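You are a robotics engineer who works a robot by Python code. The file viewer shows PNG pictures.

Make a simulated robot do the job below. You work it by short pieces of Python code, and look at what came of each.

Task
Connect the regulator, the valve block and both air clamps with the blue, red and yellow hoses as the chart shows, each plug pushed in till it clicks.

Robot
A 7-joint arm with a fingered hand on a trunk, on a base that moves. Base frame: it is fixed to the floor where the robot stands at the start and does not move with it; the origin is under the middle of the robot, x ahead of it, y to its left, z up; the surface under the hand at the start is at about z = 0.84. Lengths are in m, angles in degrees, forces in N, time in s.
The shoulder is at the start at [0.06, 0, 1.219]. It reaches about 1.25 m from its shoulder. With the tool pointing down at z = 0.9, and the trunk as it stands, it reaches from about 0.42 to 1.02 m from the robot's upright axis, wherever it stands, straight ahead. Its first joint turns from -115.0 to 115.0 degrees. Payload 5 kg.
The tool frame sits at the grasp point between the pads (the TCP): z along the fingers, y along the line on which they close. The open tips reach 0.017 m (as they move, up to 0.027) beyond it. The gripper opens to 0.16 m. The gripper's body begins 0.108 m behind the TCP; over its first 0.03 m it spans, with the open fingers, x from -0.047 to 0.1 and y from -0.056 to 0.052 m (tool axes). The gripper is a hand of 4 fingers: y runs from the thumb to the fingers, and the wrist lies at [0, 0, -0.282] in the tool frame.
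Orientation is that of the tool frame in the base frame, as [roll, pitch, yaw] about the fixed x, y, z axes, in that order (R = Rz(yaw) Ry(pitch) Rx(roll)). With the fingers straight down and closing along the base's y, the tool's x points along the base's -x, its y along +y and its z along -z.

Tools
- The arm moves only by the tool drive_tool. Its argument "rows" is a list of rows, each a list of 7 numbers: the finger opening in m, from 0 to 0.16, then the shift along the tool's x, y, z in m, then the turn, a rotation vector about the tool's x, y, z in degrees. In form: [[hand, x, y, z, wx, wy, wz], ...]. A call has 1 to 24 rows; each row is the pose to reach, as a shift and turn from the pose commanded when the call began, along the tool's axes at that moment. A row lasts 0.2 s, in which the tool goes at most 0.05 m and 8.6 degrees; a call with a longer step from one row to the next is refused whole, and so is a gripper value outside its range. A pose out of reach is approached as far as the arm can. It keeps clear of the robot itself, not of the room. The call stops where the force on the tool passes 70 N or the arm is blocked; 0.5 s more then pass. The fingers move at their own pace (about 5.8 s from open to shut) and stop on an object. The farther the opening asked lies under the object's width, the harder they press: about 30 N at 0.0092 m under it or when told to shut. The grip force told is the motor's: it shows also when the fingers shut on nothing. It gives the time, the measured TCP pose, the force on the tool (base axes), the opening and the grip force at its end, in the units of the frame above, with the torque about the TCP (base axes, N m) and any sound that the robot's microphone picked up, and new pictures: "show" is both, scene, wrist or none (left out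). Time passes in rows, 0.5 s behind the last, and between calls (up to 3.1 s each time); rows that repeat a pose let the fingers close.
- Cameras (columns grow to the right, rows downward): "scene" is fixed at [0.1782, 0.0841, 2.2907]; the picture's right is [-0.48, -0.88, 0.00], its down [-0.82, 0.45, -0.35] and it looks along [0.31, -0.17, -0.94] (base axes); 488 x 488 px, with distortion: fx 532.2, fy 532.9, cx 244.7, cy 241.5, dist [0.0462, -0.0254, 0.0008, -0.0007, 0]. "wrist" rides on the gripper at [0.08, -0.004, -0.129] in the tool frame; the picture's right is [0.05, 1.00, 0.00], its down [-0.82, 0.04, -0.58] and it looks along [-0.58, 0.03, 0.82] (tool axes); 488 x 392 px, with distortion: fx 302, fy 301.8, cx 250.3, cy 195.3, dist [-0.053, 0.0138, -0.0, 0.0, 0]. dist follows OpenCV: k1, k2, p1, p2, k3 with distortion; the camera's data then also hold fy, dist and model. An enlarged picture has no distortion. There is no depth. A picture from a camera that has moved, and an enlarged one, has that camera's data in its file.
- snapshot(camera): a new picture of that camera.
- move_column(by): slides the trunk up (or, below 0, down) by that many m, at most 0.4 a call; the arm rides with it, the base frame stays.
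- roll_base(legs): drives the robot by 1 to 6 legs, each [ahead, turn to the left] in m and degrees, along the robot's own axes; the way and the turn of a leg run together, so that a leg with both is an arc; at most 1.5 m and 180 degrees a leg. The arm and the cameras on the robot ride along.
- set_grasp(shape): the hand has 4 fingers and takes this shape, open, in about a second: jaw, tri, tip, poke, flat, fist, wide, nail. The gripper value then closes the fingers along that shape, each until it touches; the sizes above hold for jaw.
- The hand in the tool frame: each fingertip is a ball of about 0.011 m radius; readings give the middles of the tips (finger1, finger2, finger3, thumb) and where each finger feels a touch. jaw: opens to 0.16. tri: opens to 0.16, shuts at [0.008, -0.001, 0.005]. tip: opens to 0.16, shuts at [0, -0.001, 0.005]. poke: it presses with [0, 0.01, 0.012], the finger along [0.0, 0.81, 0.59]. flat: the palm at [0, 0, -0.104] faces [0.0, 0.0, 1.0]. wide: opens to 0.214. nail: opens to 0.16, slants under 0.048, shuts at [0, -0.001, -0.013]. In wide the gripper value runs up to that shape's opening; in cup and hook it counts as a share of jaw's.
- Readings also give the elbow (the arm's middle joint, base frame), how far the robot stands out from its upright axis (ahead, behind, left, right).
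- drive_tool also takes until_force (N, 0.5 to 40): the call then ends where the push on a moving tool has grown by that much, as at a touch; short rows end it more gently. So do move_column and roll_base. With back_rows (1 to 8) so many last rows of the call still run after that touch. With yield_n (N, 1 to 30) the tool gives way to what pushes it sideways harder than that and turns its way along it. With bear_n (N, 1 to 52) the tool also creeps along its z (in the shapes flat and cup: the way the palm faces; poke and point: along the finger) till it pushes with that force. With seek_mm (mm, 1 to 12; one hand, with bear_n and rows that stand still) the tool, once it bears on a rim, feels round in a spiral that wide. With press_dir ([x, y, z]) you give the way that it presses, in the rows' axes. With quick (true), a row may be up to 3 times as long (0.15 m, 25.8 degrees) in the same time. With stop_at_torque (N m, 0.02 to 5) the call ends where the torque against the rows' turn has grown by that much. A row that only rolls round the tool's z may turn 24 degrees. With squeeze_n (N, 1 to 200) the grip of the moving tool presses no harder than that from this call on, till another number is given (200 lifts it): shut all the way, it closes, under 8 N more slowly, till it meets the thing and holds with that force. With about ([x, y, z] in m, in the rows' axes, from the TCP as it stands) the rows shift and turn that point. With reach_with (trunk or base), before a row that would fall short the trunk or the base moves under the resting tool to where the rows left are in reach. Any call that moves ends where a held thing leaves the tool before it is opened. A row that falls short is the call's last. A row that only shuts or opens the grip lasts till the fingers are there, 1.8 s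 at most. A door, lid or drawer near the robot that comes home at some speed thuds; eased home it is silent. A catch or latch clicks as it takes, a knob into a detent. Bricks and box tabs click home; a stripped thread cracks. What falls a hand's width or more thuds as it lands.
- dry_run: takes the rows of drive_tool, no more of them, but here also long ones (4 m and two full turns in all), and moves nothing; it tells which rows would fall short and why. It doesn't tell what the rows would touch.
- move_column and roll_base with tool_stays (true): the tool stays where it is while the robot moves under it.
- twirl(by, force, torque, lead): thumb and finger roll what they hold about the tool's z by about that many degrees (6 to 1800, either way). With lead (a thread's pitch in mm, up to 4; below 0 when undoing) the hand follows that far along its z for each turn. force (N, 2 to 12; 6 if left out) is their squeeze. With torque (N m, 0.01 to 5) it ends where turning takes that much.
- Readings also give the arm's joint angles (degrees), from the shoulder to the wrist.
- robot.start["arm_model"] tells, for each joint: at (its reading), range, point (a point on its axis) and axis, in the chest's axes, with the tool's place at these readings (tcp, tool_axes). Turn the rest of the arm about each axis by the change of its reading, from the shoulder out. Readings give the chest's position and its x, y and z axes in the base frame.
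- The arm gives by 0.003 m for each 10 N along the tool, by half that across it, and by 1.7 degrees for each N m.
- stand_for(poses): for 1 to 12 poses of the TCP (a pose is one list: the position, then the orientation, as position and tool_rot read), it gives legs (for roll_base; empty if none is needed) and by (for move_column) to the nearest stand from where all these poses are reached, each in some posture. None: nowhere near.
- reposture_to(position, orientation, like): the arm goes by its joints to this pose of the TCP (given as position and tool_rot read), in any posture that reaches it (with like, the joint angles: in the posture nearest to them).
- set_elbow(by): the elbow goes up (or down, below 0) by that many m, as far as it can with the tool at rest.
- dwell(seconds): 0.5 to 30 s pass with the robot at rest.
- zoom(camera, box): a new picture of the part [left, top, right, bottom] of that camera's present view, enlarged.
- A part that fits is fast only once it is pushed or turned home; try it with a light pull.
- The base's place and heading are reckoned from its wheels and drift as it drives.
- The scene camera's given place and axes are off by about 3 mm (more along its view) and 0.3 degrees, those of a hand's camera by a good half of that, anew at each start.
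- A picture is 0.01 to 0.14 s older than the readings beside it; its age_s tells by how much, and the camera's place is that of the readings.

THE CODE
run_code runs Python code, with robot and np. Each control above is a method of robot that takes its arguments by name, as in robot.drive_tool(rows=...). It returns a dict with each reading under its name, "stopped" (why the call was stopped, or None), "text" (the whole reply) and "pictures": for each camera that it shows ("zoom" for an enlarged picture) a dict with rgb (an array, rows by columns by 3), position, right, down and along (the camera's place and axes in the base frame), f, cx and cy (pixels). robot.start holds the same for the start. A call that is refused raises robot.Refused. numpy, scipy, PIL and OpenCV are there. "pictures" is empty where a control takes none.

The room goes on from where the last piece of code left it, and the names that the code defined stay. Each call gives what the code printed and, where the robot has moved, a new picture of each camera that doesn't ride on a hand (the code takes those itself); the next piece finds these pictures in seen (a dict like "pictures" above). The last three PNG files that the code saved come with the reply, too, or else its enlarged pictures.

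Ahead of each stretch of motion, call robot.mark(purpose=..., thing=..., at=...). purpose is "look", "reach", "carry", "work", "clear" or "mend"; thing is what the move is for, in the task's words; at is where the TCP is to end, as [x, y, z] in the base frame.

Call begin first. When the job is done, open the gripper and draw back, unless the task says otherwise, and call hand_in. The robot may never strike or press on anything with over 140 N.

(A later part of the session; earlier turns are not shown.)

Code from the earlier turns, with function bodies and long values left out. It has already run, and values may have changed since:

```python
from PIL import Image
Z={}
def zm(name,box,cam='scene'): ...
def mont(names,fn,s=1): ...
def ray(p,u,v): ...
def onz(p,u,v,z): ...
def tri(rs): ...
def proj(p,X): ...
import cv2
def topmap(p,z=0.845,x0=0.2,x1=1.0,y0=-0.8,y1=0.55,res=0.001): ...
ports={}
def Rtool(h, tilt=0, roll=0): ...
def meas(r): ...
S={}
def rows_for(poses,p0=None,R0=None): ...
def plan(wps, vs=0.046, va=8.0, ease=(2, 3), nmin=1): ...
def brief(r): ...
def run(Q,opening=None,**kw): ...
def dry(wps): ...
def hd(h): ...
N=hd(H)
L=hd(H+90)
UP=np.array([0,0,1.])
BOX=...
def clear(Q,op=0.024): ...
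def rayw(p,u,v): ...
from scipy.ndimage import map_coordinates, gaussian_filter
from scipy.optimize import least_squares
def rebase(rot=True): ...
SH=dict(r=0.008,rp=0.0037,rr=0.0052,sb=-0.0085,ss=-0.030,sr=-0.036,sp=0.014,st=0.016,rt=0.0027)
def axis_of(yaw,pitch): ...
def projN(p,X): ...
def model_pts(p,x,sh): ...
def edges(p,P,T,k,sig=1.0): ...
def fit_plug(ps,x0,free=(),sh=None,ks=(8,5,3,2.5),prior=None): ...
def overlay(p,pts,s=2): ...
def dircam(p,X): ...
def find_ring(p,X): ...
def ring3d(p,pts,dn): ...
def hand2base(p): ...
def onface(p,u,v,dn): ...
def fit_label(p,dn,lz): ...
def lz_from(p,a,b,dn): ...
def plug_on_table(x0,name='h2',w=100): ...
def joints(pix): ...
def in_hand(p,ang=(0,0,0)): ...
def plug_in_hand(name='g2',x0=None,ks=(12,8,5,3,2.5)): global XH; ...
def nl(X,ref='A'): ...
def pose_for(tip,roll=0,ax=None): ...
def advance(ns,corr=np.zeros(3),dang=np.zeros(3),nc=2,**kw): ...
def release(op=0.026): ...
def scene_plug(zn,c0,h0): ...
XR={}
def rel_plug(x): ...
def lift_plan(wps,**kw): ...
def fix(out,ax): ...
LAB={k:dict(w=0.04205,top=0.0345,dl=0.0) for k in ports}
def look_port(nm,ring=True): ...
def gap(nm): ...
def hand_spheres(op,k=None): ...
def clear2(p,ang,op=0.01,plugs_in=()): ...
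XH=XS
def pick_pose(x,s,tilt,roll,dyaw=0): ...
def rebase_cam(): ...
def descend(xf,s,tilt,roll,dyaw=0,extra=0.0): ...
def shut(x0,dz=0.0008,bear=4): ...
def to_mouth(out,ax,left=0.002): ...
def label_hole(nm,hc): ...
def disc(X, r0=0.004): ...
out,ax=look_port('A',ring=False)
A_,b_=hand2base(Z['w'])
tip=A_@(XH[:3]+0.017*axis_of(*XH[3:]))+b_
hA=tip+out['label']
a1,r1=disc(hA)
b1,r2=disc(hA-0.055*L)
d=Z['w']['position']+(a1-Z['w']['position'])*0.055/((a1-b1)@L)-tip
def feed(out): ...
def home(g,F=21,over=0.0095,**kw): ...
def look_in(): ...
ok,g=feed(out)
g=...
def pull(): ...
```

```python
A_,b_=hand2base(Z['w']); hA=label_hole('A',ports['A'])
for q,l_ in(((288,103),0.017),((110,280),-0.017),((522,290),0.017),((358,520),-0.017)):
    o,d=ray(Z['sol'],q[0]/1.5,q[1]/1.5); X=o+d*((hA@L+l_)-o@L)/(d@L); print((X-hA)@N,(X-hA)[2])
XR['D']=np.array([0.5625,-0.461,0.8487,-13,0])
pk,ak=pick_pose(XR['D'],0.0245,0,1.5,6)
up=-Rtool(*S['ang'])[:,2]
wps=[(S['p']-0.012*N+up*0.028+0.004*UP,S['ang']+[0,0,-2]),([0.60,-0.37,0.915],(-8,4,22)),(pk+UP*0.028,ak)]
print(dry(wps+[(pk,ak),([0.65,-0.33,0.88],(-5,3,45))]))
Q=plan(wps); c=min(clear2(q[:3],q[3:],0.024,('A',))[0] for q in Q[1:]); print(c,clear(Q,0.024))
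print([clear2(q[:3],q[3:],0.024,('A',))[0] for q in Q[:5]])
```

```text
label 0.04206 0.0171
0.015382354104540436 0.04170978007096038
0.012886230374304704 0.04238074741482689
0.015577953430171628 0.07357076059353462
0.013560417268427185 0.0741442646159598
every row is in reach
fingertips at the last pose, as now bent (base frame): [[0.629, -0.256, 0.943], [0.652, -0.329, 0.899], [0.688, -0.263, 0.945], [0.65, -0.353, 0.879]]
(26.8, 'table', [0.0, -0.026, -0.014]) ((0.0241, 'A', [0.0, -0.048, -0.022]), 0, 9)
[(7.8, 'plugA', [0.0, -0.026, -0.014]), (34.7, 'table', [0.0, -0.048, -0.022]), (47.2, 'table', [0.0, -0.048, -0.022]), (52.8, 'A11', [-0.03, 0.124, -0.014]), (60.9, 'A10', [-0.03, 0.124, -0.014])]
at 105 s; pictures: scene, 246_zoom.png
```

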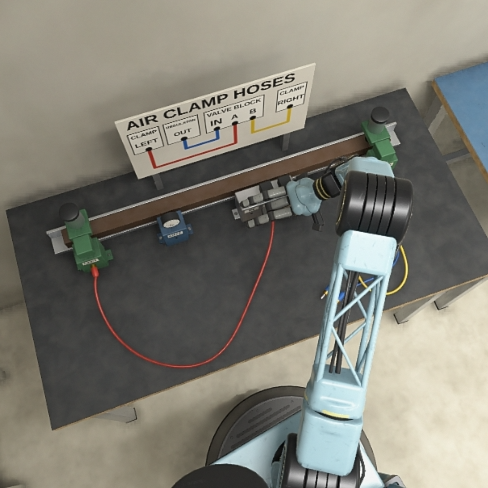

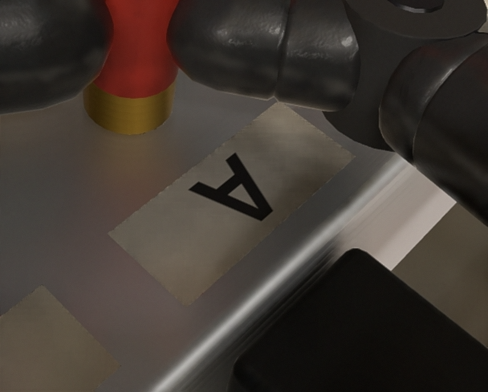

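```python
robot.mark(purpose='clear',thing='red hose plug in valve block A',at=list(wps[0][0]))
release(0.025)
robot.mark(purpose='reach',thing='yellow hose, second plug',at=pk.tolist())
run(plan(wps,vs=0.035,va=6.5))
Z['w']=robot.snapshot(camera='wrist')['pictures']['wrist']; mont(['w'],'b.png',2)
xf,o1=plug_on_table(XR['D']); print(rel_plug(xf))
Image.fromarray(o1).save('a.png')
```

```text
{'time_s': 107.3, 'stopped': None, 'position': [0.6745, -0.2685, 0.8807], 'tool_rot': [134.7, 6.3, 165.2], 'wrist_force': [0.6, 0.0, -0.3], 'ft_torque': [0.01, -0.01, 0.0], 'opening': 0.0256, 'grasp_force': 0.0, 'joint angles': [40.3, 56.9, 0.2, 93.3, -129.3, -60.5, 23.9]}
   mean force: [-0.19, -0.3, 0.38]
   fingertips: [[0.0304, 0.1237, -0.014], [-0.0005, 0.0238, -0.0116], [-0.0301, 0.1241, -0.0136], [0.0003, -0.0248, -0.0134]]
   elbow: [0.3954, -0.2845, 1.4581]
   joints allow a turn about the tool's z of: [160.0, -220.0]
{'time_s': 110.0, 'stopped': None, 'position': [0.5433, -0.4527, 0.8683], 'tool_rot': [178.4, 0.1, 173.2], 'wrist_force': [-0.3, 0.2, 0.4], 'ft_torque': [0.01, -0.03, 0.02], 'opening': 0.0251, 'grasp_force': 0.2, 'joint angles': [24.3, 50.8, -26.2, 102.4, -142.6, -36.8, 23.5]}
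   fingertips: [[0.0298, 0.1242, -0.0144], [-0.0005, 0.0238, -0.0116], [-0.0298, 0.1247, -0.0151], [0.0003, -0.0248, -0.0134]]
   elbow: [0.4297, -0.1873, 1.5043]
   joints allow a turn about the tool's z of: [170.0, -210.0]
  err [0.0044 0.0007 0.0018] [ 0.0873 -0.1113  0.2001]
fit n 72 med 0.54 rms 3.46
fit n 53 med 0.03 rms 0.28
plug [  0.5632  -0.4601   0.8497 -17.7168  -0.0003]
[  0.5617  -0.4611   0.8473 -17.7168  -0.0003]
at 110 s; pictures: scene, b.png, a.png
```

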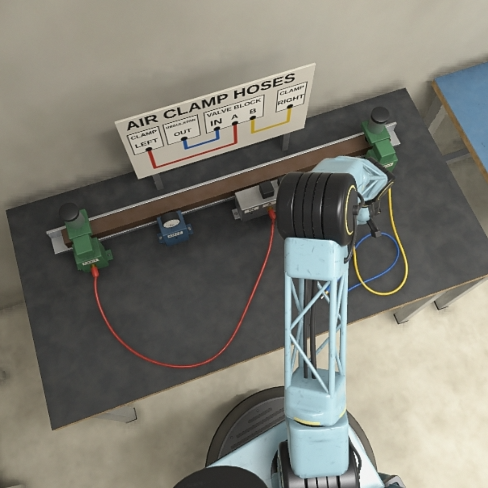

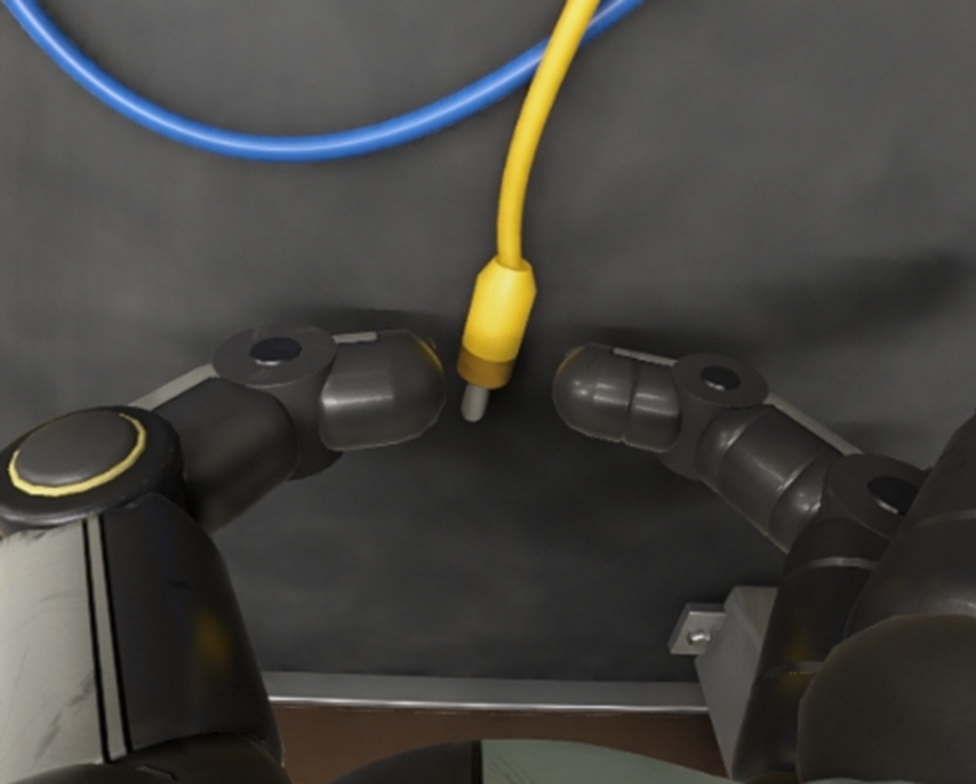

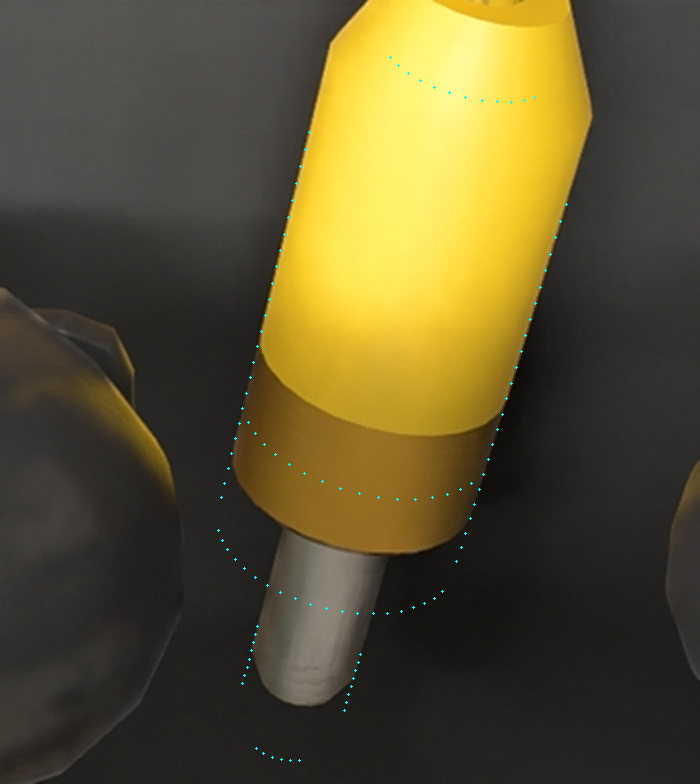

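```python
import io,contextlib
def plug_on_table(x0,name='h2',w=120,lat=(0,),yaws=(0,)):
    p=robot.snapshot(camera='wrist')['pictures']['wrist']; Z['w']=p
    u=proj(p,x0[:3]-0.012*axis_of(*x0[3:])); q=zm(name,[int(u[0]-w/2),int(u[1]-w*.43),int(u[0]+w/2),int(u[1]+w*.43)],'wrist'); best=None
    for ds in(-0.006,-0.003,0,0.003,0.006):
      for dl in lat:
       for dy in yaws:
        x=x0.copy(); x[:3]+=ds*hd(x0[3])+dl*hd(x0[3]+90); x[3]+=dy
        try:
          with contextlib.redirect_stdout(io.StringIO()):
            x,_=fit_plug([q],x,ks=(16,10),prior=lambda x:[x[4]*20,(x[2]-0.8487)*1e5])
            x,_=fit_plug([q],x,ks=(6,4,2.5),prior=lambda x:[x[4]*20])
        except Exception: continue
        P,T=model_pts(q,x,SH); e,n,ok=edges(q,P,T,2.5); sc=(ok&(np.abs(((projN(q,P)-e)*n).sum(1))<0.7)).sum()
        if best is None or sc>best[0]: best=(sc,x)
    x=best[1]; S['score']=best[0]; print('plug',x,best[0])
    return x,overlay(q,model_pts(q,x,SH)[0])[:,150:850]
xf,o1=plug_on_table(xf); Image.fromarray(o1).save('b.png')
if S['score']>85: descend(xf,0.0245,0,1.2,7)
```

```text
plug [  0.5587  -0.4587   0.8495 -17.6978  -0.0103] 111
STOPPED
{'time_s': 112.9, 'stopped': "stopped in row 11: the force on the tool changed by as much as was asked; the commanded pose now lies on the row's line, as far along as the tool got", 'position': [0.5377, -0.4505, 0.8384], 'tool_rot': [179.0, -0.1, 169.6], 'wrist_force': [-0.9, 1.4, 1.6], 'ft_torque': [-0.05, 0.03, 0.0], 'opening': 0.0249, 'grasp_force': 0.1, 'joint angles': [24.2, 53.3, -26.0, 102.7, -139.7, -34.3, 24.8]}
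   fingertips: [[0.0298, 0.1242, -0.0144], [-0.0005, 0.0238, -0.0116], [-0.0298, 0.1247, -0.0151], [0.0003, -0.0248, -0.0134]]
   touch: [-, -, -, [0.0002, -0.0245, -0.0015]]
   elbow: [0.4383, -0.1914, 1.4871]
   joints allow a turn about the tool's z of: [170.0, -210.0]
   stopped in row 11: the force on the tool changed by as much as was asked; the commanded pose now lies on the row's line, as far along as the tool got
  err [0. 0. 0.] [-0.1783  0.1349  0.298 ]
fit n 115 med 0.01 rms 0.18
in hand [ 0.0235 -0.0045  0.0106 -7.3082  0.012 ] tip [ 0.0404 -0.0067  0.0106] grip [ 0.0037 -0.002   0.0106]
at 113 s; pictures: scene, b.png, a.png
```

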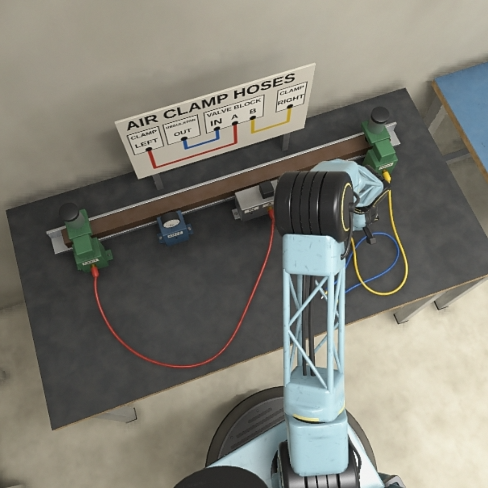

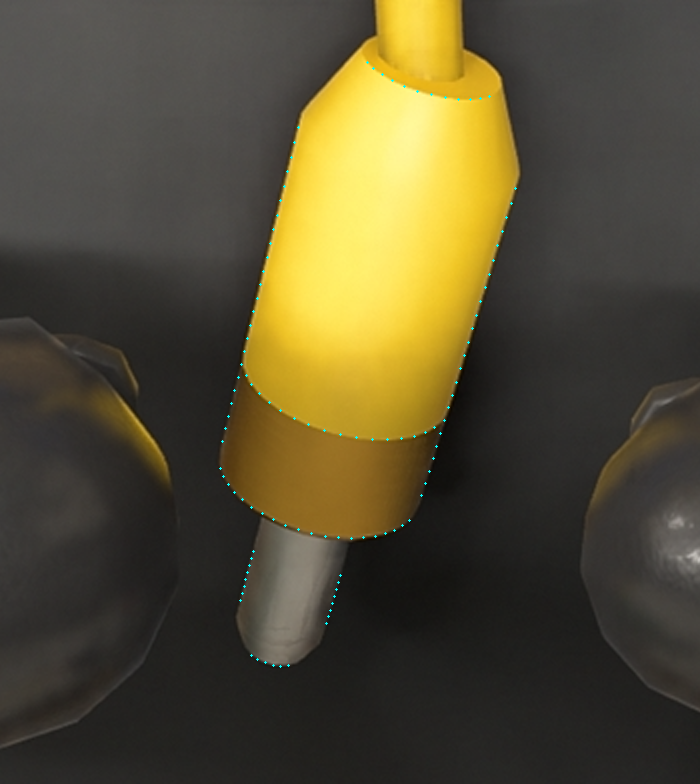

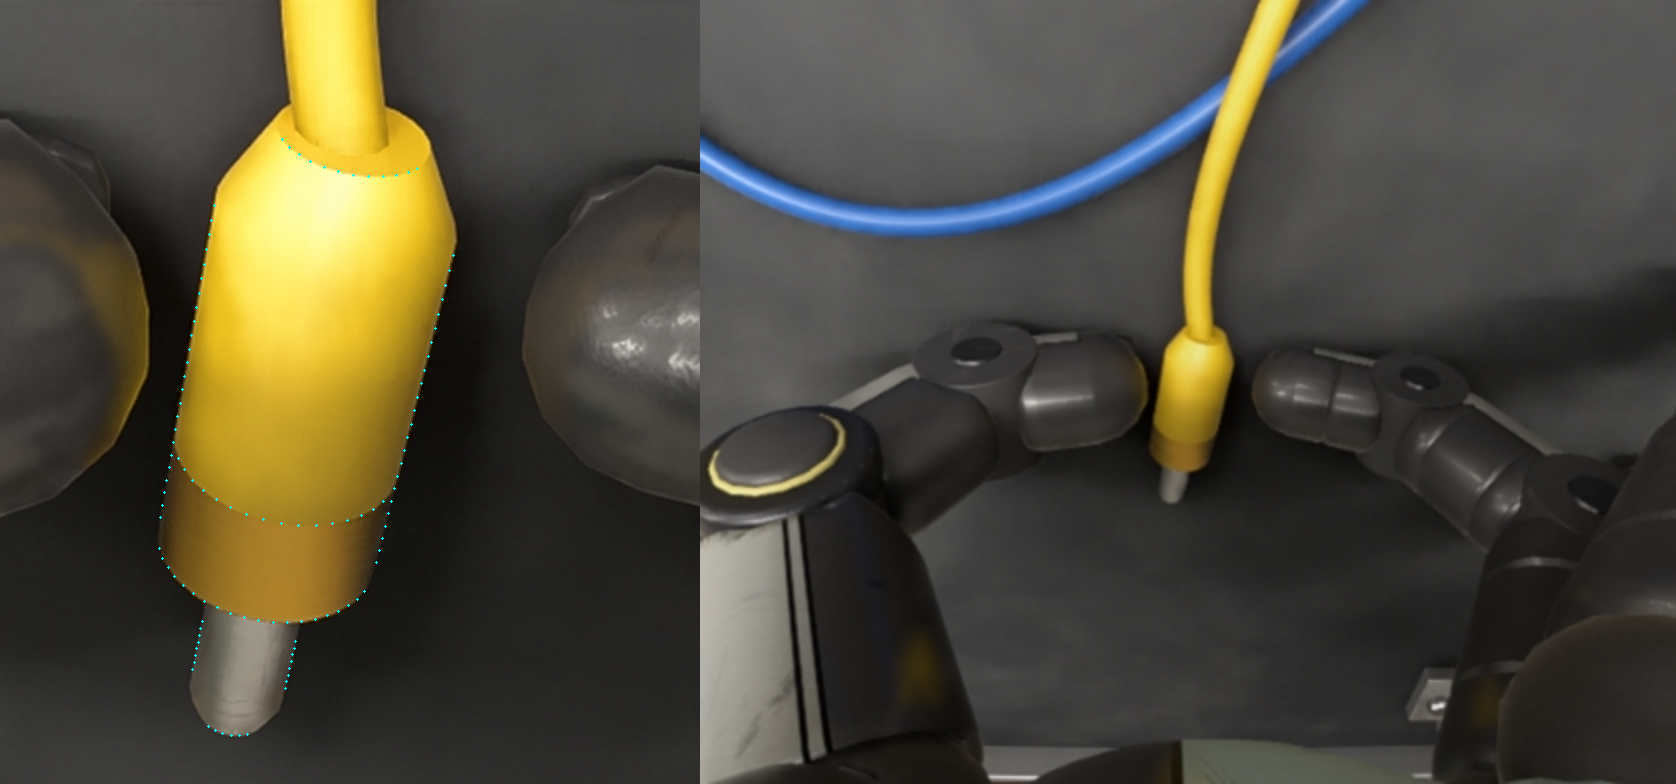

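```python
x0=XH.copy(); x0[3]=-6; x0[1]=-0.0045; shut(x0,dz=0.0005,bear=3)
ports['B']=ports['A']-0.055*L; ports['IN']=ports['A']+0.055*L
BOX[11]=('A',0.0135,0.05,-0.072,0.017,0.9605)
for ro in(44,47):
    pp,aa=pose_for(ports['B']+0.016*N,ro); print(aa,clear2(pp,aa,0.01,('A',)))
```

```text
{'time_s': 115.0, 'stopped': None, 'position': [0.5383, -0.4492, 0.8395], 'tool_rot': [177.9, -0.1, 169.5], 'wrist_force': [0.6, 2.4, 5.3], 'ft_torque': [0.65, -0.12, -0.03], 'opening': 0.0111, 'grasp_force': 4.7, 'joint angles': [24.8, 53.3, -25.6, 102.4, -139.6, -35.4, 24.4]}
   fingertips: [[0.0292, 0.1116, -0.0046], [0.0004, 0.0145, -0.0125], [-0.03, 0.1116, -0.005], [0.0009, -0.0196, -0.0132]]
   touch: [[0.0299, 0.1119, 0.0041], [0.0012, 0.0065, -0.0097], [-0.0298, 0.1123, 0.0038], [-0.0014, -0.0087, -0.0125]]
   elbow: [0.4379, -0.1959, 1.4892]
   joints allow a turn about the tool's z of: [170.0, -210.0]
fit n 89 med 0.19 rms 0.38
in hand [ 0.0236 -0.0041  0.0102 -5.9681 -1.121 ] tip [ 0.0405 -0.0059  0.0099] grip [ 0.0037 -0.002   0.0106]
axis height at the pinch 0.010696374731806723
(np.float64(-1.0908442523967323), np.float64(6.920105097332778), 44) [(6.1, 'A10', [-0.03, 0.095, 0.004]), (6.4, 'A11', [-0.03, 0.094, -0.006]), (10.3, 'table', [0.0, -0.042, -0.022])]
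(np.float64(-0.632404015498604), np.float64(7.562629454369511), 47) [(6.3, 'A11', [-0.03, 0.094, -0.006]), (8.4, 'table', [0.0, -0.042, -0.022]), (10.2, 'A10', [-0.03, 0.095, 0.004])]
at 115 s; pictures: scene, a.png
```

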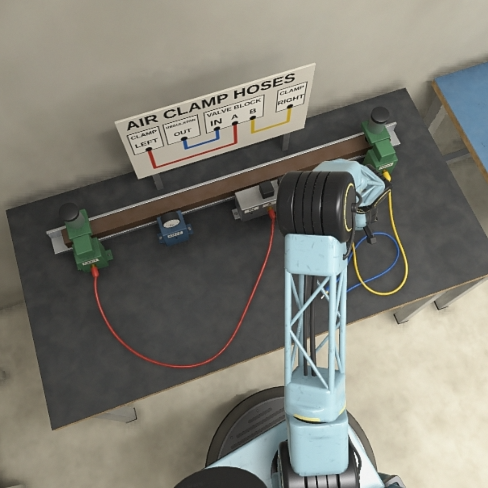

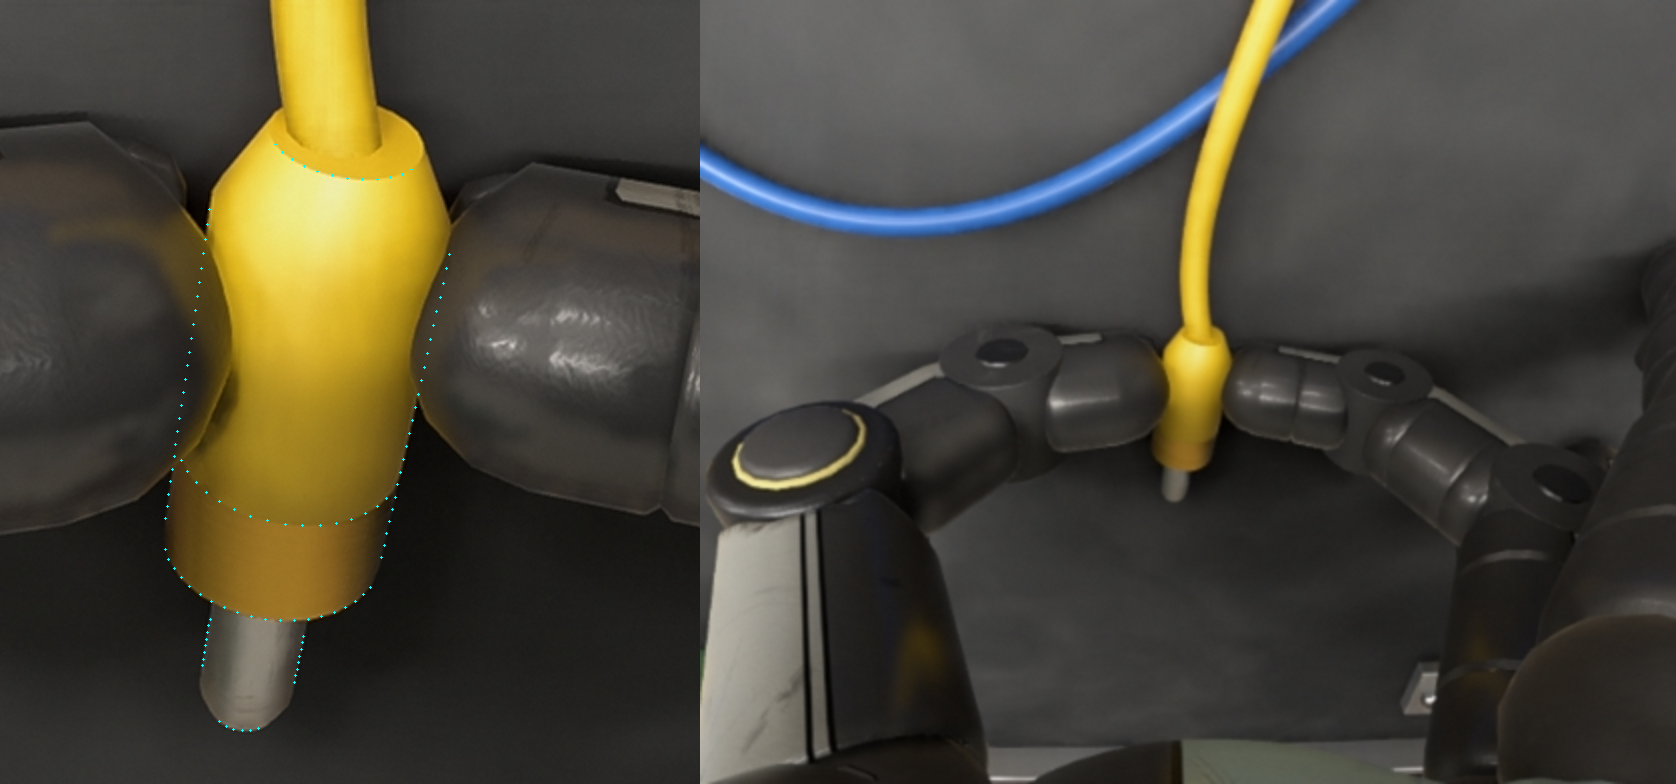

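```python
S['port']='B'; rebase_cam(); S['R']=Rtool(-10.5,-0.1,1.2); S['p'][2]-=0.001
pp,aa=pose_for(ports['B']-0.015*N+0.002*UP,46); print(pp,aa)
Q=lift_plan([([0.57,-0.40,0.895],(-7,3,20)),([0.62,-0.33,0.889],(-2,7,42)),(pp,aa)],vs=0.035,va=6.5,ease=(2,3))
c=clear(Q,0.01); print(c, min(clear2(q[:3],q[3:],0.01,('A',))[0] for q in Q[3:]))
print(dry([(q[:3],q[3:]) for q in Q[::3]]+[(pp+0.04*N,aa)]))
if c[0][0]>0.004:
    robot.mark(purpose='carry',thing='yellow hose plug to valve block B',at=pp.tolist())
    run(Q,squeeze_n=22); out,ax=look_port('B',ring=False)
    pp,aa=pose_for(ports['B']+0.016*N,46); print(aa,clear2(pp,aa,0.01,('A',)))
```

```text
[ 0.6335 -0.3156  0.8814] (np.float64(-0.793416020412618), np.float64(7.340667131370296), 46)
((0.0301, 'A', [-0.03, 0.095, 0.004]), 12, 13) (11.0, 'table', [0.0, -0.042, -0.022])
every row is in reach
fingertips at the last pose, as now bent (base frame): [[0.645, -0.248, 0.962], [0.672, -0.324, 0.9], [0.704, -0.255, 0.967], [0.671, -0.35, 0.876]]
{'time_s': 118.1, 'stopped': None, 'position': [0.6332, -0.3175, 0.8804], 'tool_rot': [134.1, 5.1, 173.7], 'wrist_force': [1.1, -0.1, 0.9], 'ft_torque': [-0.06, 0.04, 0.03], 'opening': 0.0078, 'grasp_force': 22.5, 'joint angles': [37.9, 59.9, -9.2, 86.9, -132.5, -72.9, 18.5]}
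   fingertips: [[0.03, 0.0951, 0.0045], [0.0005, 0.0139, -0.0116], [-0.0299, 0.0941, 0.0043], [0.0, -0.0181, -0.0149]]
   touch: [-, [0.0013, 0.0058, -0.0107], -, [-0.001, -0.0087, -0.0115]]
   elbow: [0.4127, -0.2864, 1.4335]
   joints allow a turn about the tool's z of: [160.0, -210.0]
  err [-0.0003 -0.0019 -0.001 ] [-0.3332  0.0281 -0.242 ]
fit n 80 med 0.04 rms 0.41
in hand [ 0.024  -0.0034  0.01   -4.3908 -0.6203] tip [ 0.0409 -0.0047  0.0098] grip [ 0.004  -0.0019  0.0102]
label 0.04206 0.01716
label hole [ 0.687  -0.3337  0.8856] to go n,l,z [ 0.0156  0.0008 -0.0029]
ring hole [ 0.687  -0.3337  0.8856] to go n,l,z [ 0.0156  0.0008 -0.0029]
axis -8.86165577639671 1.5024725160249337 cam-derived tcp - commanded [-0.0012 -0.0017 -0.    ]
(np.float64(-3.07286554102321), np.float64(5.1824645972289645), 46) [(3.9, 'A11', [-0.03, 0.094, -0.006]), (7.9, 'A10', [-0.03, 0.095, 0.004]), (9.3, 'table', [0.0, -0.042, -0.022])]
at 119 s; pictures: scene, a.png, b.png
```

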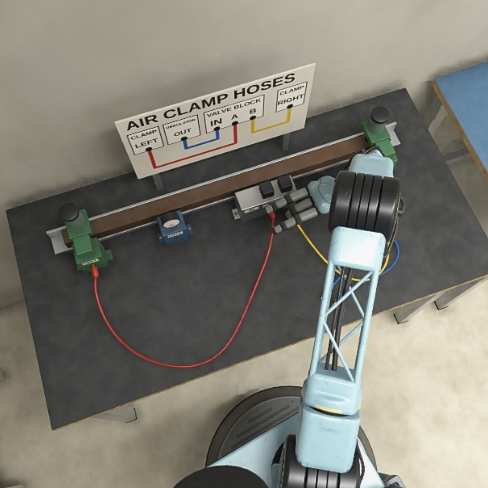

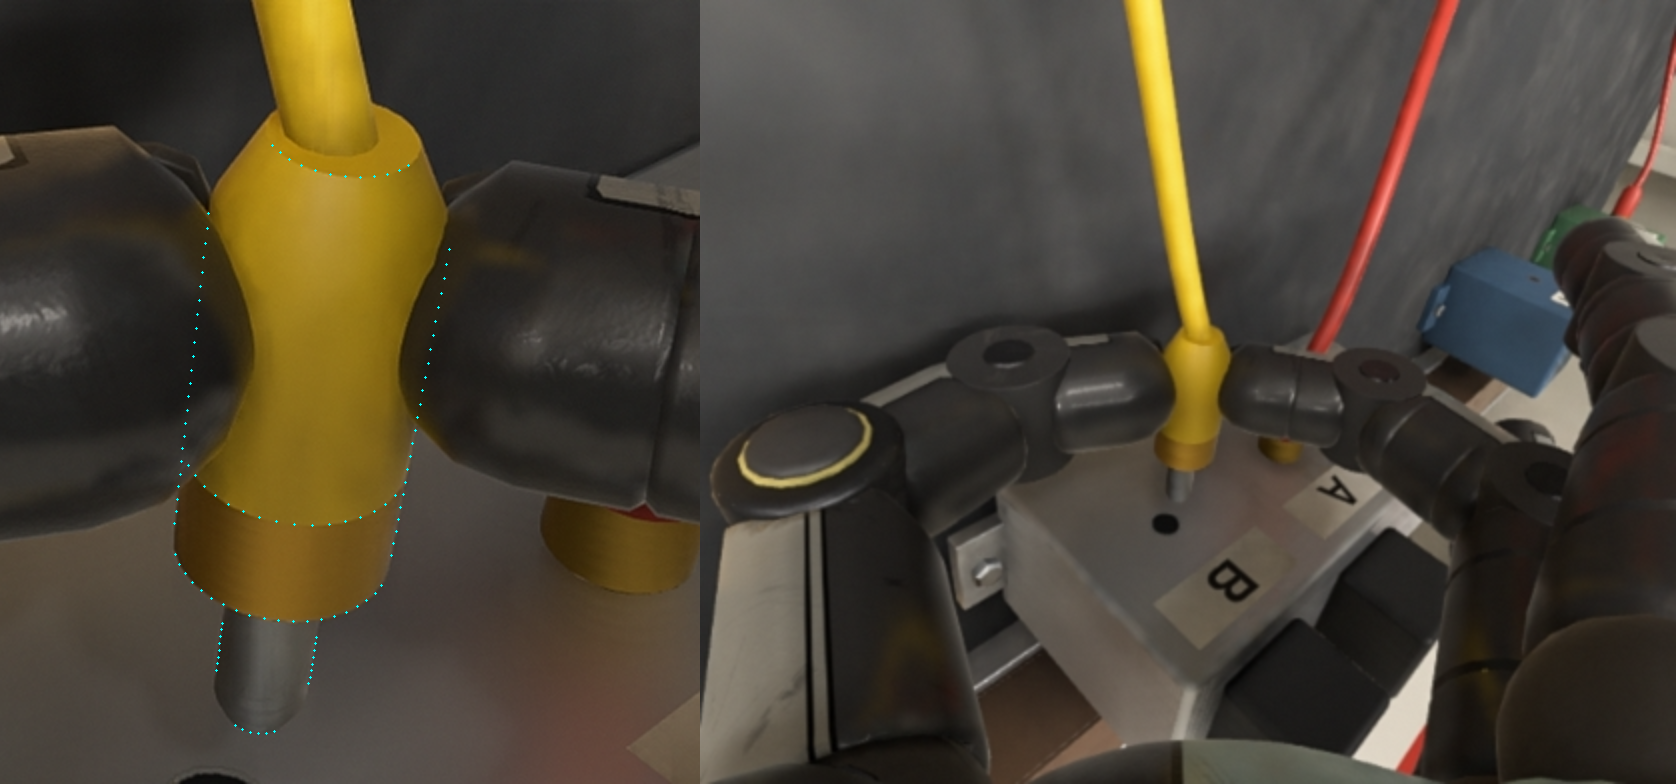

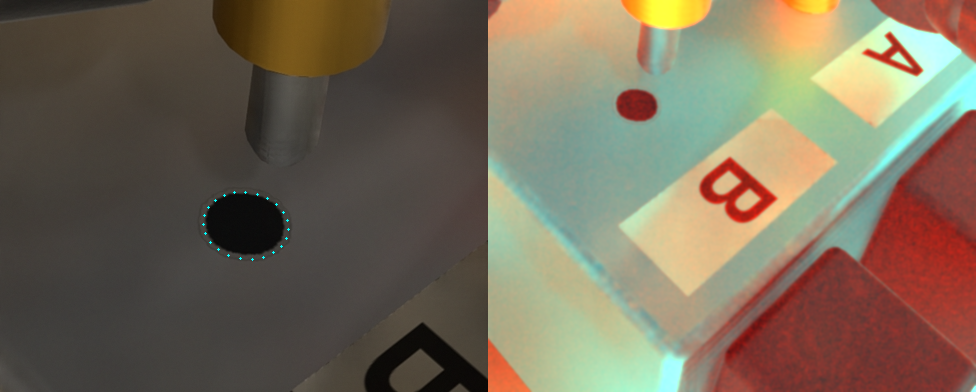

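```python
robot.mark(purpose='work',thing='yellow hose plug into valve block B',at=pp.tolist())
a2=0.7*ax+0.3*N; out,ax=to_mouth(out,a2/np.linalg.norm(a2))
```

```text
0.01563202179337869 [ 0.0001  0.0011 -0.0022] [-1.4771 -1.5278  0.    ]
{'time_s': 120.5, 'stopped': None, 'position': [0.648, -0.3194, 0.879], 'tool_rot': [134.2, 4.1, 173.4], 'wrist_force': [0.1, -0.1, -0.4], 'ft_torque': [0.0, -0.02, -0.02], 'opening': 0.0078, 'grasp_force': 21.5, 'joint angles': [37.1, 61.0, -9.5, 84.3, -132.3, -73.9, 20.8]}
   fingertips: [[0.03, 0.0951, 0.0045], [0.0005, 0.0139, -0.0116], [-0.0299, 0.0941, 0.0043], [0.0004, -0.0172, -0.014]]
   touch: [-, [0.0001, 0.0061, -0.0109], -, [-0.0014, -0.0088, -0.0113]]
   elbow: [0.4209, -0.2825, 1.4236]
   joints allow a turn about the tool's z of: [160.0, -210.0]
  err [ 0.001  -0.0027 -0.0003] [-0.3519 -0.0257 -0.1657]
went n,l,z [ 0.0149  0.0005 -0.0014] force n,l,z [ 0.1 -0.1 -0.4] tcp to face 0.04078976007502123
fit n 80 med 0.22 rms 0.62
in hand [ 0.0238 -0.0034  0.0101 -4.3521 -0.8038] tip [ 0.0408 -0.0047  0.0099] grip [ 0.0039 -0.0019  0.0104]
label 0.04214 0.01718
label hole [ 0.6866 -0.3341  0.8848] to go n,l,z [ 0.001   0.0009 -0.0006]
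ring hole [ 0.6866 -0.3341  0.8848] to go n,l,z [ 0.001   0.0009 -0.0006]
axis -9.155419623375998 0.5161983061178764 cam-derived tcp - commanded [-0.0005 -0.0031 -0.0004]
at 121 s; pictures: scene, a.png, b.png
```

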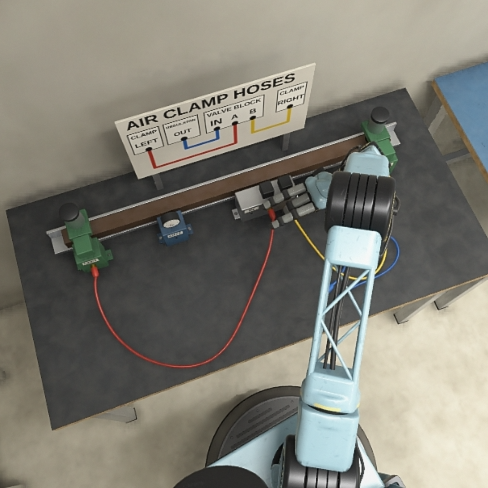

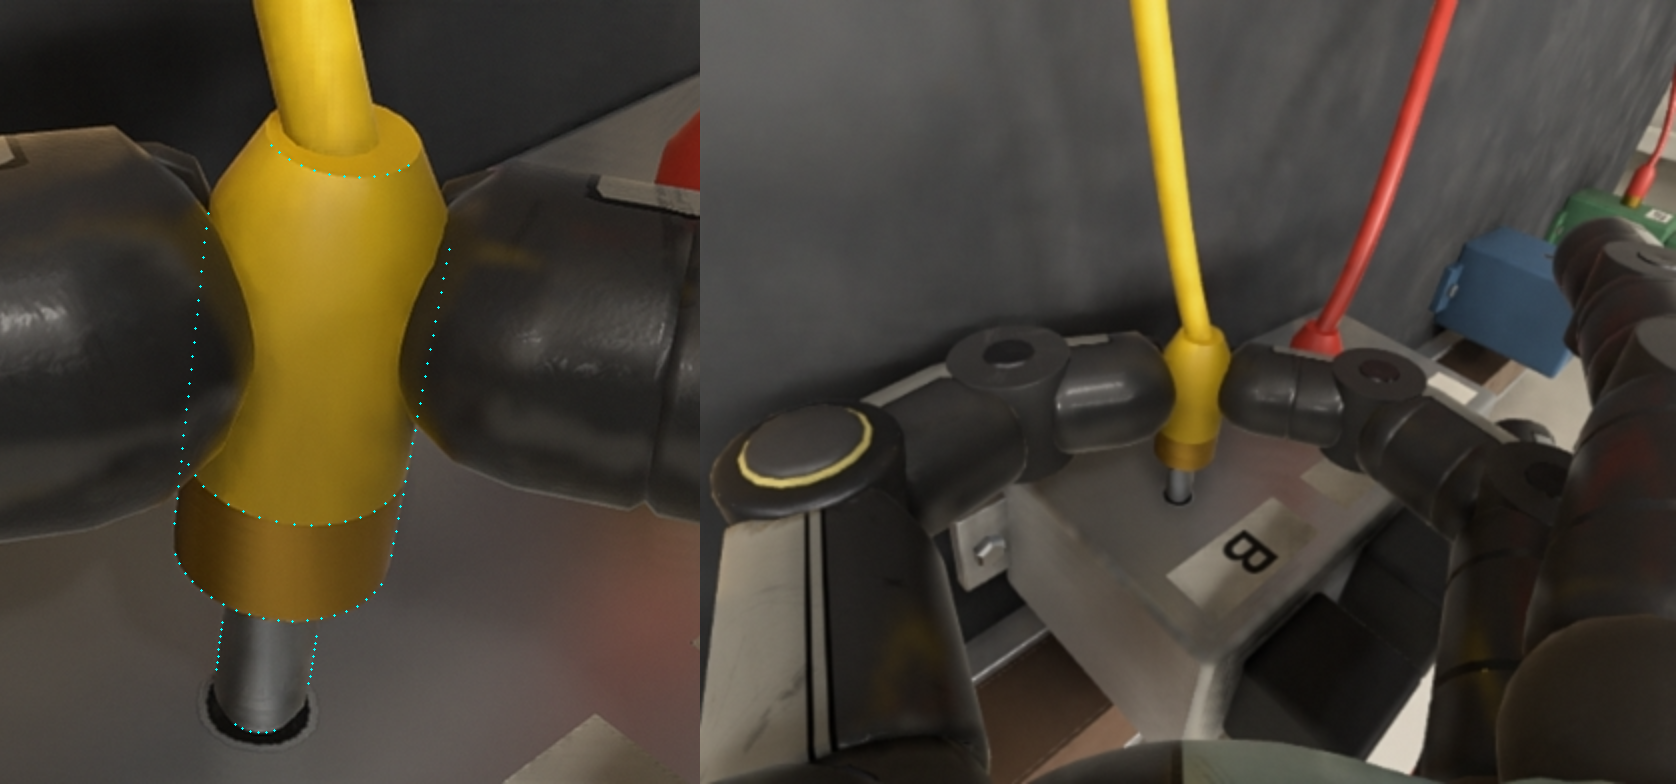

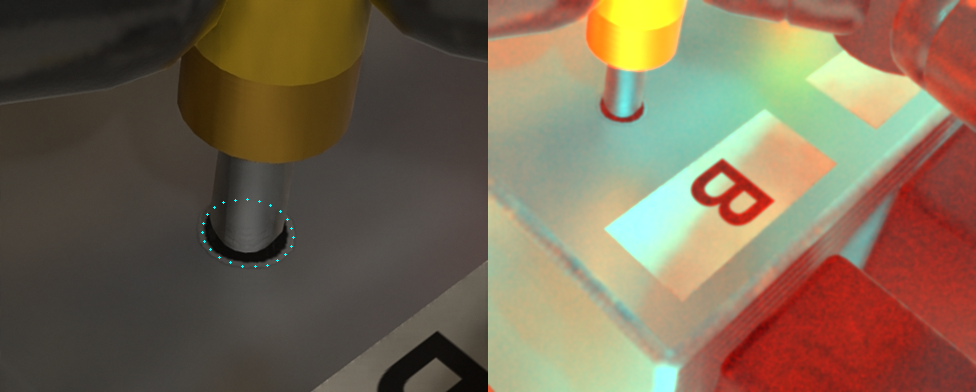

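```python
out['label']=0.001*N+0.0006*L-0.0006*UP
ok,g=feed(out)
if ok:
    snapped,g=home(g,squeeze_n=27); print('snapped',snapped)
    if snapped: pull()
```

```text
{'time_s': 122.9, 'stopped': None, 'position': [0.6551, -0.3216, 0.8775], 'tool_rot': [134.2, 4.2, 173.3], 'wrist_force': [-2.8, 0.6, 1.1], 'ft_torque': [-0.02, -0.05, 0.0], 'opening': 0.0078, 'grasp_force': 22.1, 'joint angles': [36.9, 61.6, -9.5, 82.9, -132.2, -74.3, 21.6]}
   fingertips: [[0.03, 0.0951, 0.0045], [0.0005, 0.0139, -0.0116], [-0.0299, 0.0941, 0.0043], [-0.0001, -0.0181, -0.0151]]
   touch: [-, [0.0001, 0.0078, -0.0114], -, [-0.0005, -0.0092, -0.0123]]
   elbow: [0.4229, -0.2803, 1.4175]
   joints allow a turn about the tool's z of: [160.0, -210.0]
  err [-0.0007 -0.004  -0.0012] [-0.3634 -0.1248 -0.266 ]
went n,l,z [ 0.0074 -0.001  -0.0015] force n,l,z [-2.9  0.1  1.1] tcp to face 0.03342578061068018
in hand [ 0.0234 -0.003   0.0103 -3.6045 -1.2949] 61
label 0.04251 0.01702
collar to hole n,l,z [ 0.0088 -0.0064  0.0001]
entered False
at 123 s; pictures: scene, a.png
```

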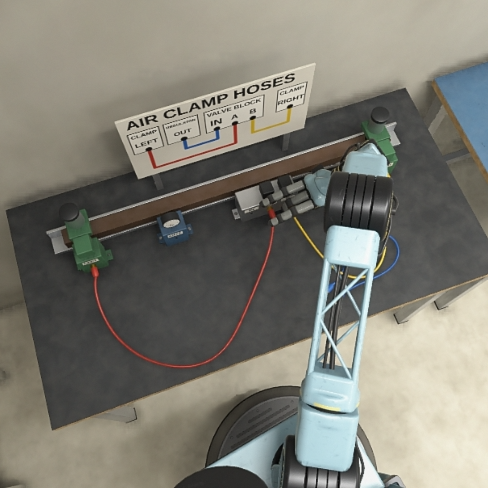

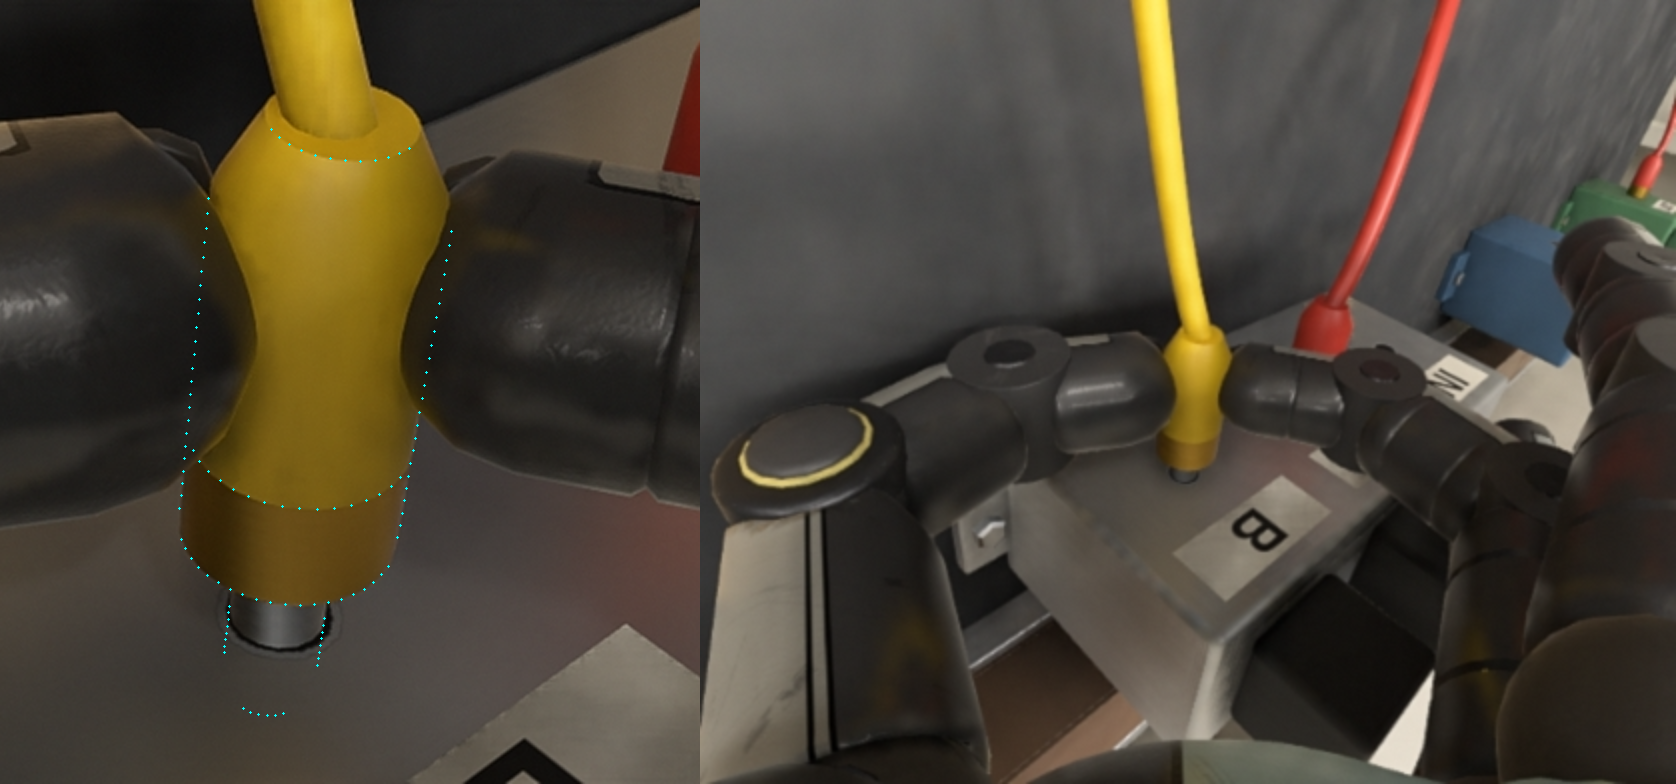

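```python
def label_hole(nm,hc):
    w=Z['w']; dn=hc@N
    u=proj(w,hc+0.0255*UP); f=zm('face',[int(u[0]-80),int(u[1]-64),int(u[0]+80),int(u[1]+64)],'wrist')
    if nm in('IN','A','B'):
        c=gaussian_filter(f['rgb'].astype(float),(1,1,0)); ch=np.clip(100+900*(c[...,1]-c[...,2])/(c.mean(2)+25),0,255)
        f={k:v for k,v in f.items() if not k.startswith('_')}; f['rgb']=np.stack([ch,np.clip(1.6*c[...,0],0,255),np.clip(1.6*c[...,2],0,255)],-1).astype(np.uint8); Z['face']=f
    g=gaussian_filter(f['rgb'].astype(float),(1.5,1.5,0))
    t=np.linspace(-.9,.9,15); best=(-1e9,)
    for s in np.arange(0.96,1.041,0.01):
        hw,hh=0.021*s,0.0085*s
        def rect(e): return np.vstack([np.outer(t*hw,L)+UP*(hh+e),np.outer(t*hw,L)-UP*(hh+e),np.outer(t*hh,UP)+L*(hw+e),np.outer(t*hh,UP)-L*(hw+e)])
        dl,dz=np.meshgrid(np.arange(-.007,.0071,.0004),np.arange(-.007,.0071,.0004)); C=hc+0.026*UP+dl.reshape(-1,1)*L+dz.reshape(-1,1)*UP
        ui=projN(f,C[:,None]+rect(-.0005)[None]); uo=projN(f,C[:,None]+rect(.0005)[None])
        D=sum(np.maximum(0,map_coordinates(g[...,c],[ui[...,1],ui[...,0]],order=1)-map_coordinates(g[...,c],[uo[...,1],uo[...,0]],order=1)) for c in(0,1))
        sc=np.log(1+D.reshape(len(C),4,-1).mean(2)).sum(1); i=sc.argmax()
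        if sc[i]>best[0]: best=(sc[i],[C[i]@L-hw,C[i]@L+hw,C[i][2]-hh,C[i][2]+hh])
    lz,wd,ht=fit_label(f,dn,best[1]); s=LAB[nm]['w']/wd
    top=w['position']+(N*dn+L*(lz[0]+lz[1])/2+UP*lz[3]-w['position'])*s
    print('label',round(wd,5),round(ht*s,5))
    return top-UP*LAB[nm]['top']+L*LAB[nm]['dl']
g,x=gap('B')
snapped,g=home(np.array([0.0103,0,0]),squeeze_n=27); print('snapped',snapped)
if snapped: pull()
```

```text
in hand [ 0.0235 -0.0029  0.0103 -3.4893 -1.0595] 59
label 0.04212 0.01719
collar to hole n,l,z [ 0.0097  0.0012 -0.0002]
STOPPED
{'time_s': 126.1, 'stopped': "stopped in row 13: the force on the tool changed by as much as was asked; the commanded pose now lies on the row's line, as far along as the tool got", 'position': [0.6638, -0.3238, 0.8787], 'tool_rot': [134.2, 4.2, 173.0], 'wrist_force': [-5.6, 1.3, 0.9], 'ft_torque': [0.0, 0.01, -0.05], 'opening': 0.0076, 'grasp_force': 26.8, 'joint angles': [36.5, 62.1, -9.7, 81.7, -131.9, -74.7, 22.3]}
   fingertips: [[0.03, 0.0951, 0.0045], [0.0005, 0.0139, -0.0116], [-0.0299, 0.0941, 0.0043], [-0.0001, -0.0174, -0.0149]]
   touch: [-, [0.0003, 0.0068, -0.0106], -, [-0.0009, -0.0075, -0.0121]]
   elbow: [0.427, -0.2818, 1.4144]
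   joints allow a turn about the tool's z of: [160.0, -210.0]
   heard: snap
   stopped in row 13: the force on the tool changed by as much as was asked; the commanded pose now lies on the row's line, as far along as the tool got
  err [0. 0. 0.] [-0.3637 -0.1238 -0.566 ]
went n,l,z [ 0.0089 -0.0007  0.0012] force n,l,z [-5.7  0.4  0.9] tcp to face 0.024483285687768048
in hand [ 0.0244 -0.0028  0.009  -3.8686 -0.217 ] 49
label 0.04233 0.01712
collar to hole n,l,z [0.0006 0.0002 0.0004]
snapped True
{'time_s': 127.2, 'stopped': None, 'position': [0.6636, -0.3219, 0.878], 'tool_rot': [134.1, 4.2, 173.4], 'wrist_force': [10.0, -1.2, 2.4], 'ft_torque': [-0.01, 0.08, 0.06], 'opening': 0.0077, 'grasp_force': 26.6, 'joint angles': [36.4, 62.1, -9.8, 81.9, -131.9, -74.7, 22.0]}
   mean force: [9.94, -1.86, 1.12]
   fingertips: [[0.03, 0.0951, 0.0045], [0.0005, 0.0139, -0.0116], [-0.0299, 0.0941, 0.0043], [-0.0001, -0.0174, -0.0149]]
   touch: [-, [-0.0003, 0.0068, -0.0109], -, [-0.0008, -0.0073, -0.0124]]
   elbow: [0.4253, -0.2803, 1.4189]
   joints allow a turn about the tool's z of: [160.0, -210.0]
  err [ 0.0056  0.0009 -0.0007] [-0.2642 -0.1364 -0.1589]
went n,l,z [-0.0005  0.0018 -0.0007] force n,l,z [10.1 -0.2  1.1] tcp to face 0.024990919448348498
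in hand [ 0.0251 -0.0029  0.0095 -3.6809  1.2072] 49
label 0.04199 0.01717
collar to hole n,l,z [0.0008 0.0001 0.0005]
at 127 s; pictures: scene, a.png
```

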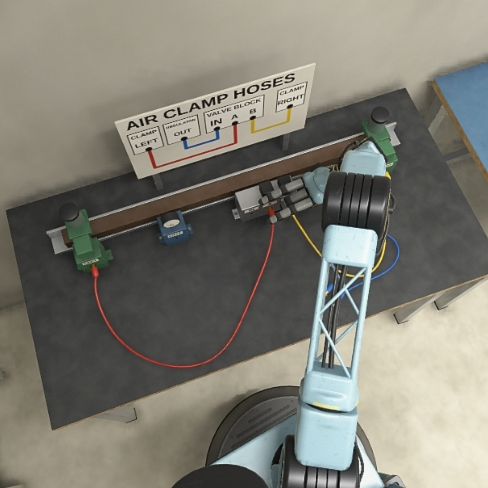

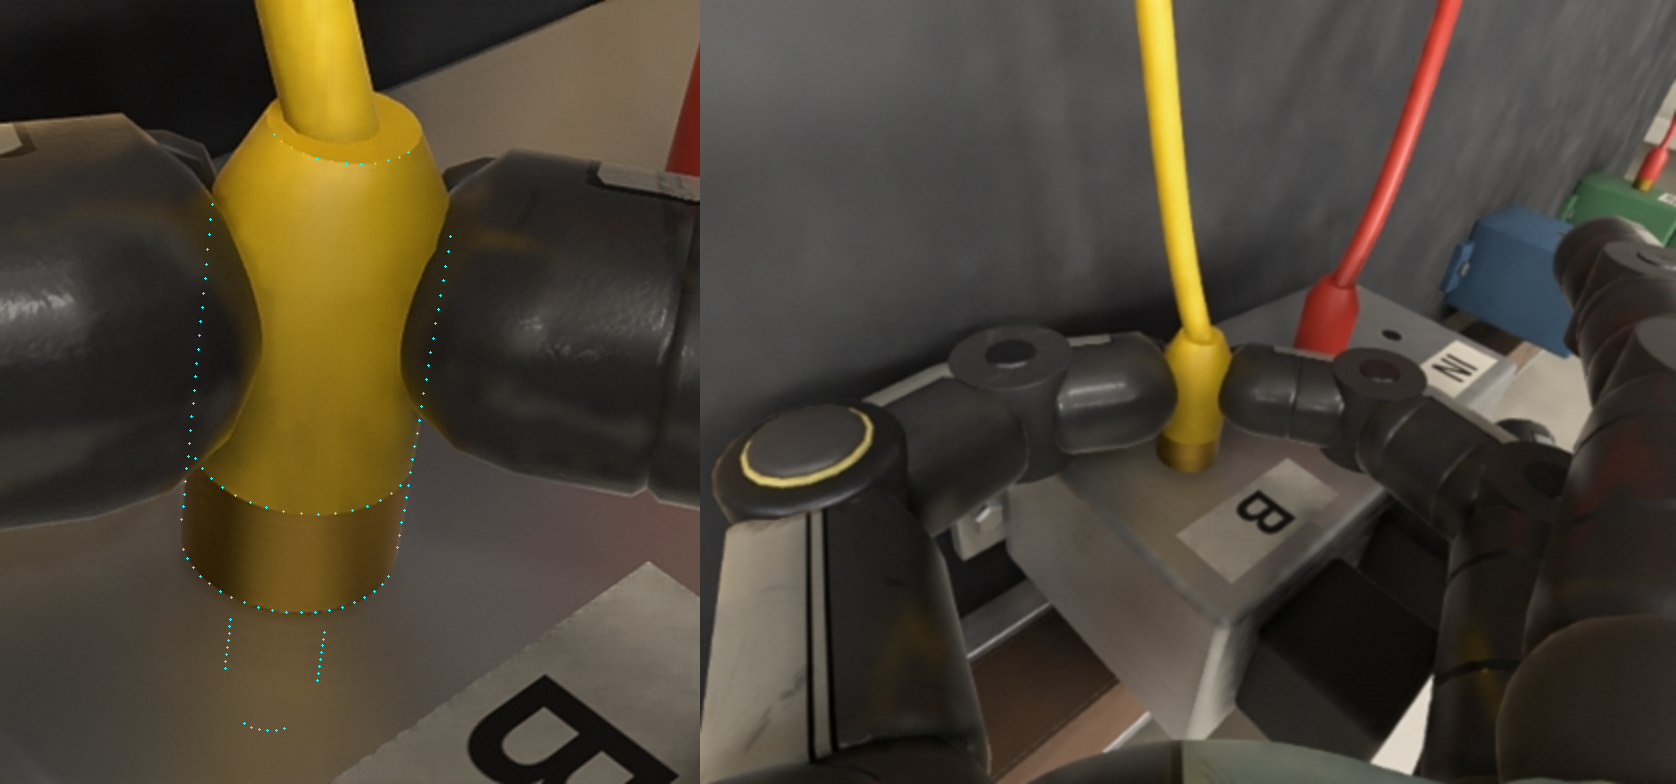

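```python
x=XR['Bfar']; h=x[3]; g=x[:3]-0.022*hd(h); t=g-hd(h+90)*0.008
up=-Rtool(*S['ang'])[:,2]
wps=[(S['p']-0.012*N+up*0.028+0.004*UP,S['ang']+[0,0,-2]),([0.53,-0.35,0.945],(48,2,12)),([t[0],t[1],0.872],(h,0,0))]
Q=plan(wps); print(len(Q),min(clear2(q[:3],q[3:],0.024,('A','B'))[0] for q in Q[1:]))
print(dry([(q[:3],q[3:]) for q in Q[::2]]+[([t[0]+0.02,t[1]+0.008,0.838],(h,0,1)),([0.5,-0.26,0.95],(60,0,0)),([0.65,-0.215,0.876],(-9.4,0,-9)),([0.69,-0.22,0.876],(-9.4,0,-9)),([0.55,-0.25,0.95],(50,0,0)),([0.38,-0.33,0.84],(125,7,3)),([0.55,-0.15,0.97],(50,7,3)),([0.72,0,0.876],(-9.4,7,3))]))
```

```text
20 (32.0, 'table', [0.0, 0.022, -0.012])
every row is in reach
fingertips at the last pose, as now bent (base frame): [[0.709, 0.1, 0.87], [0.723, 0.014, 0.887], [0.768, 0.088, 0.877], [0.718, -0.016, 0.888]]
at 127 s; pictures: scene
```

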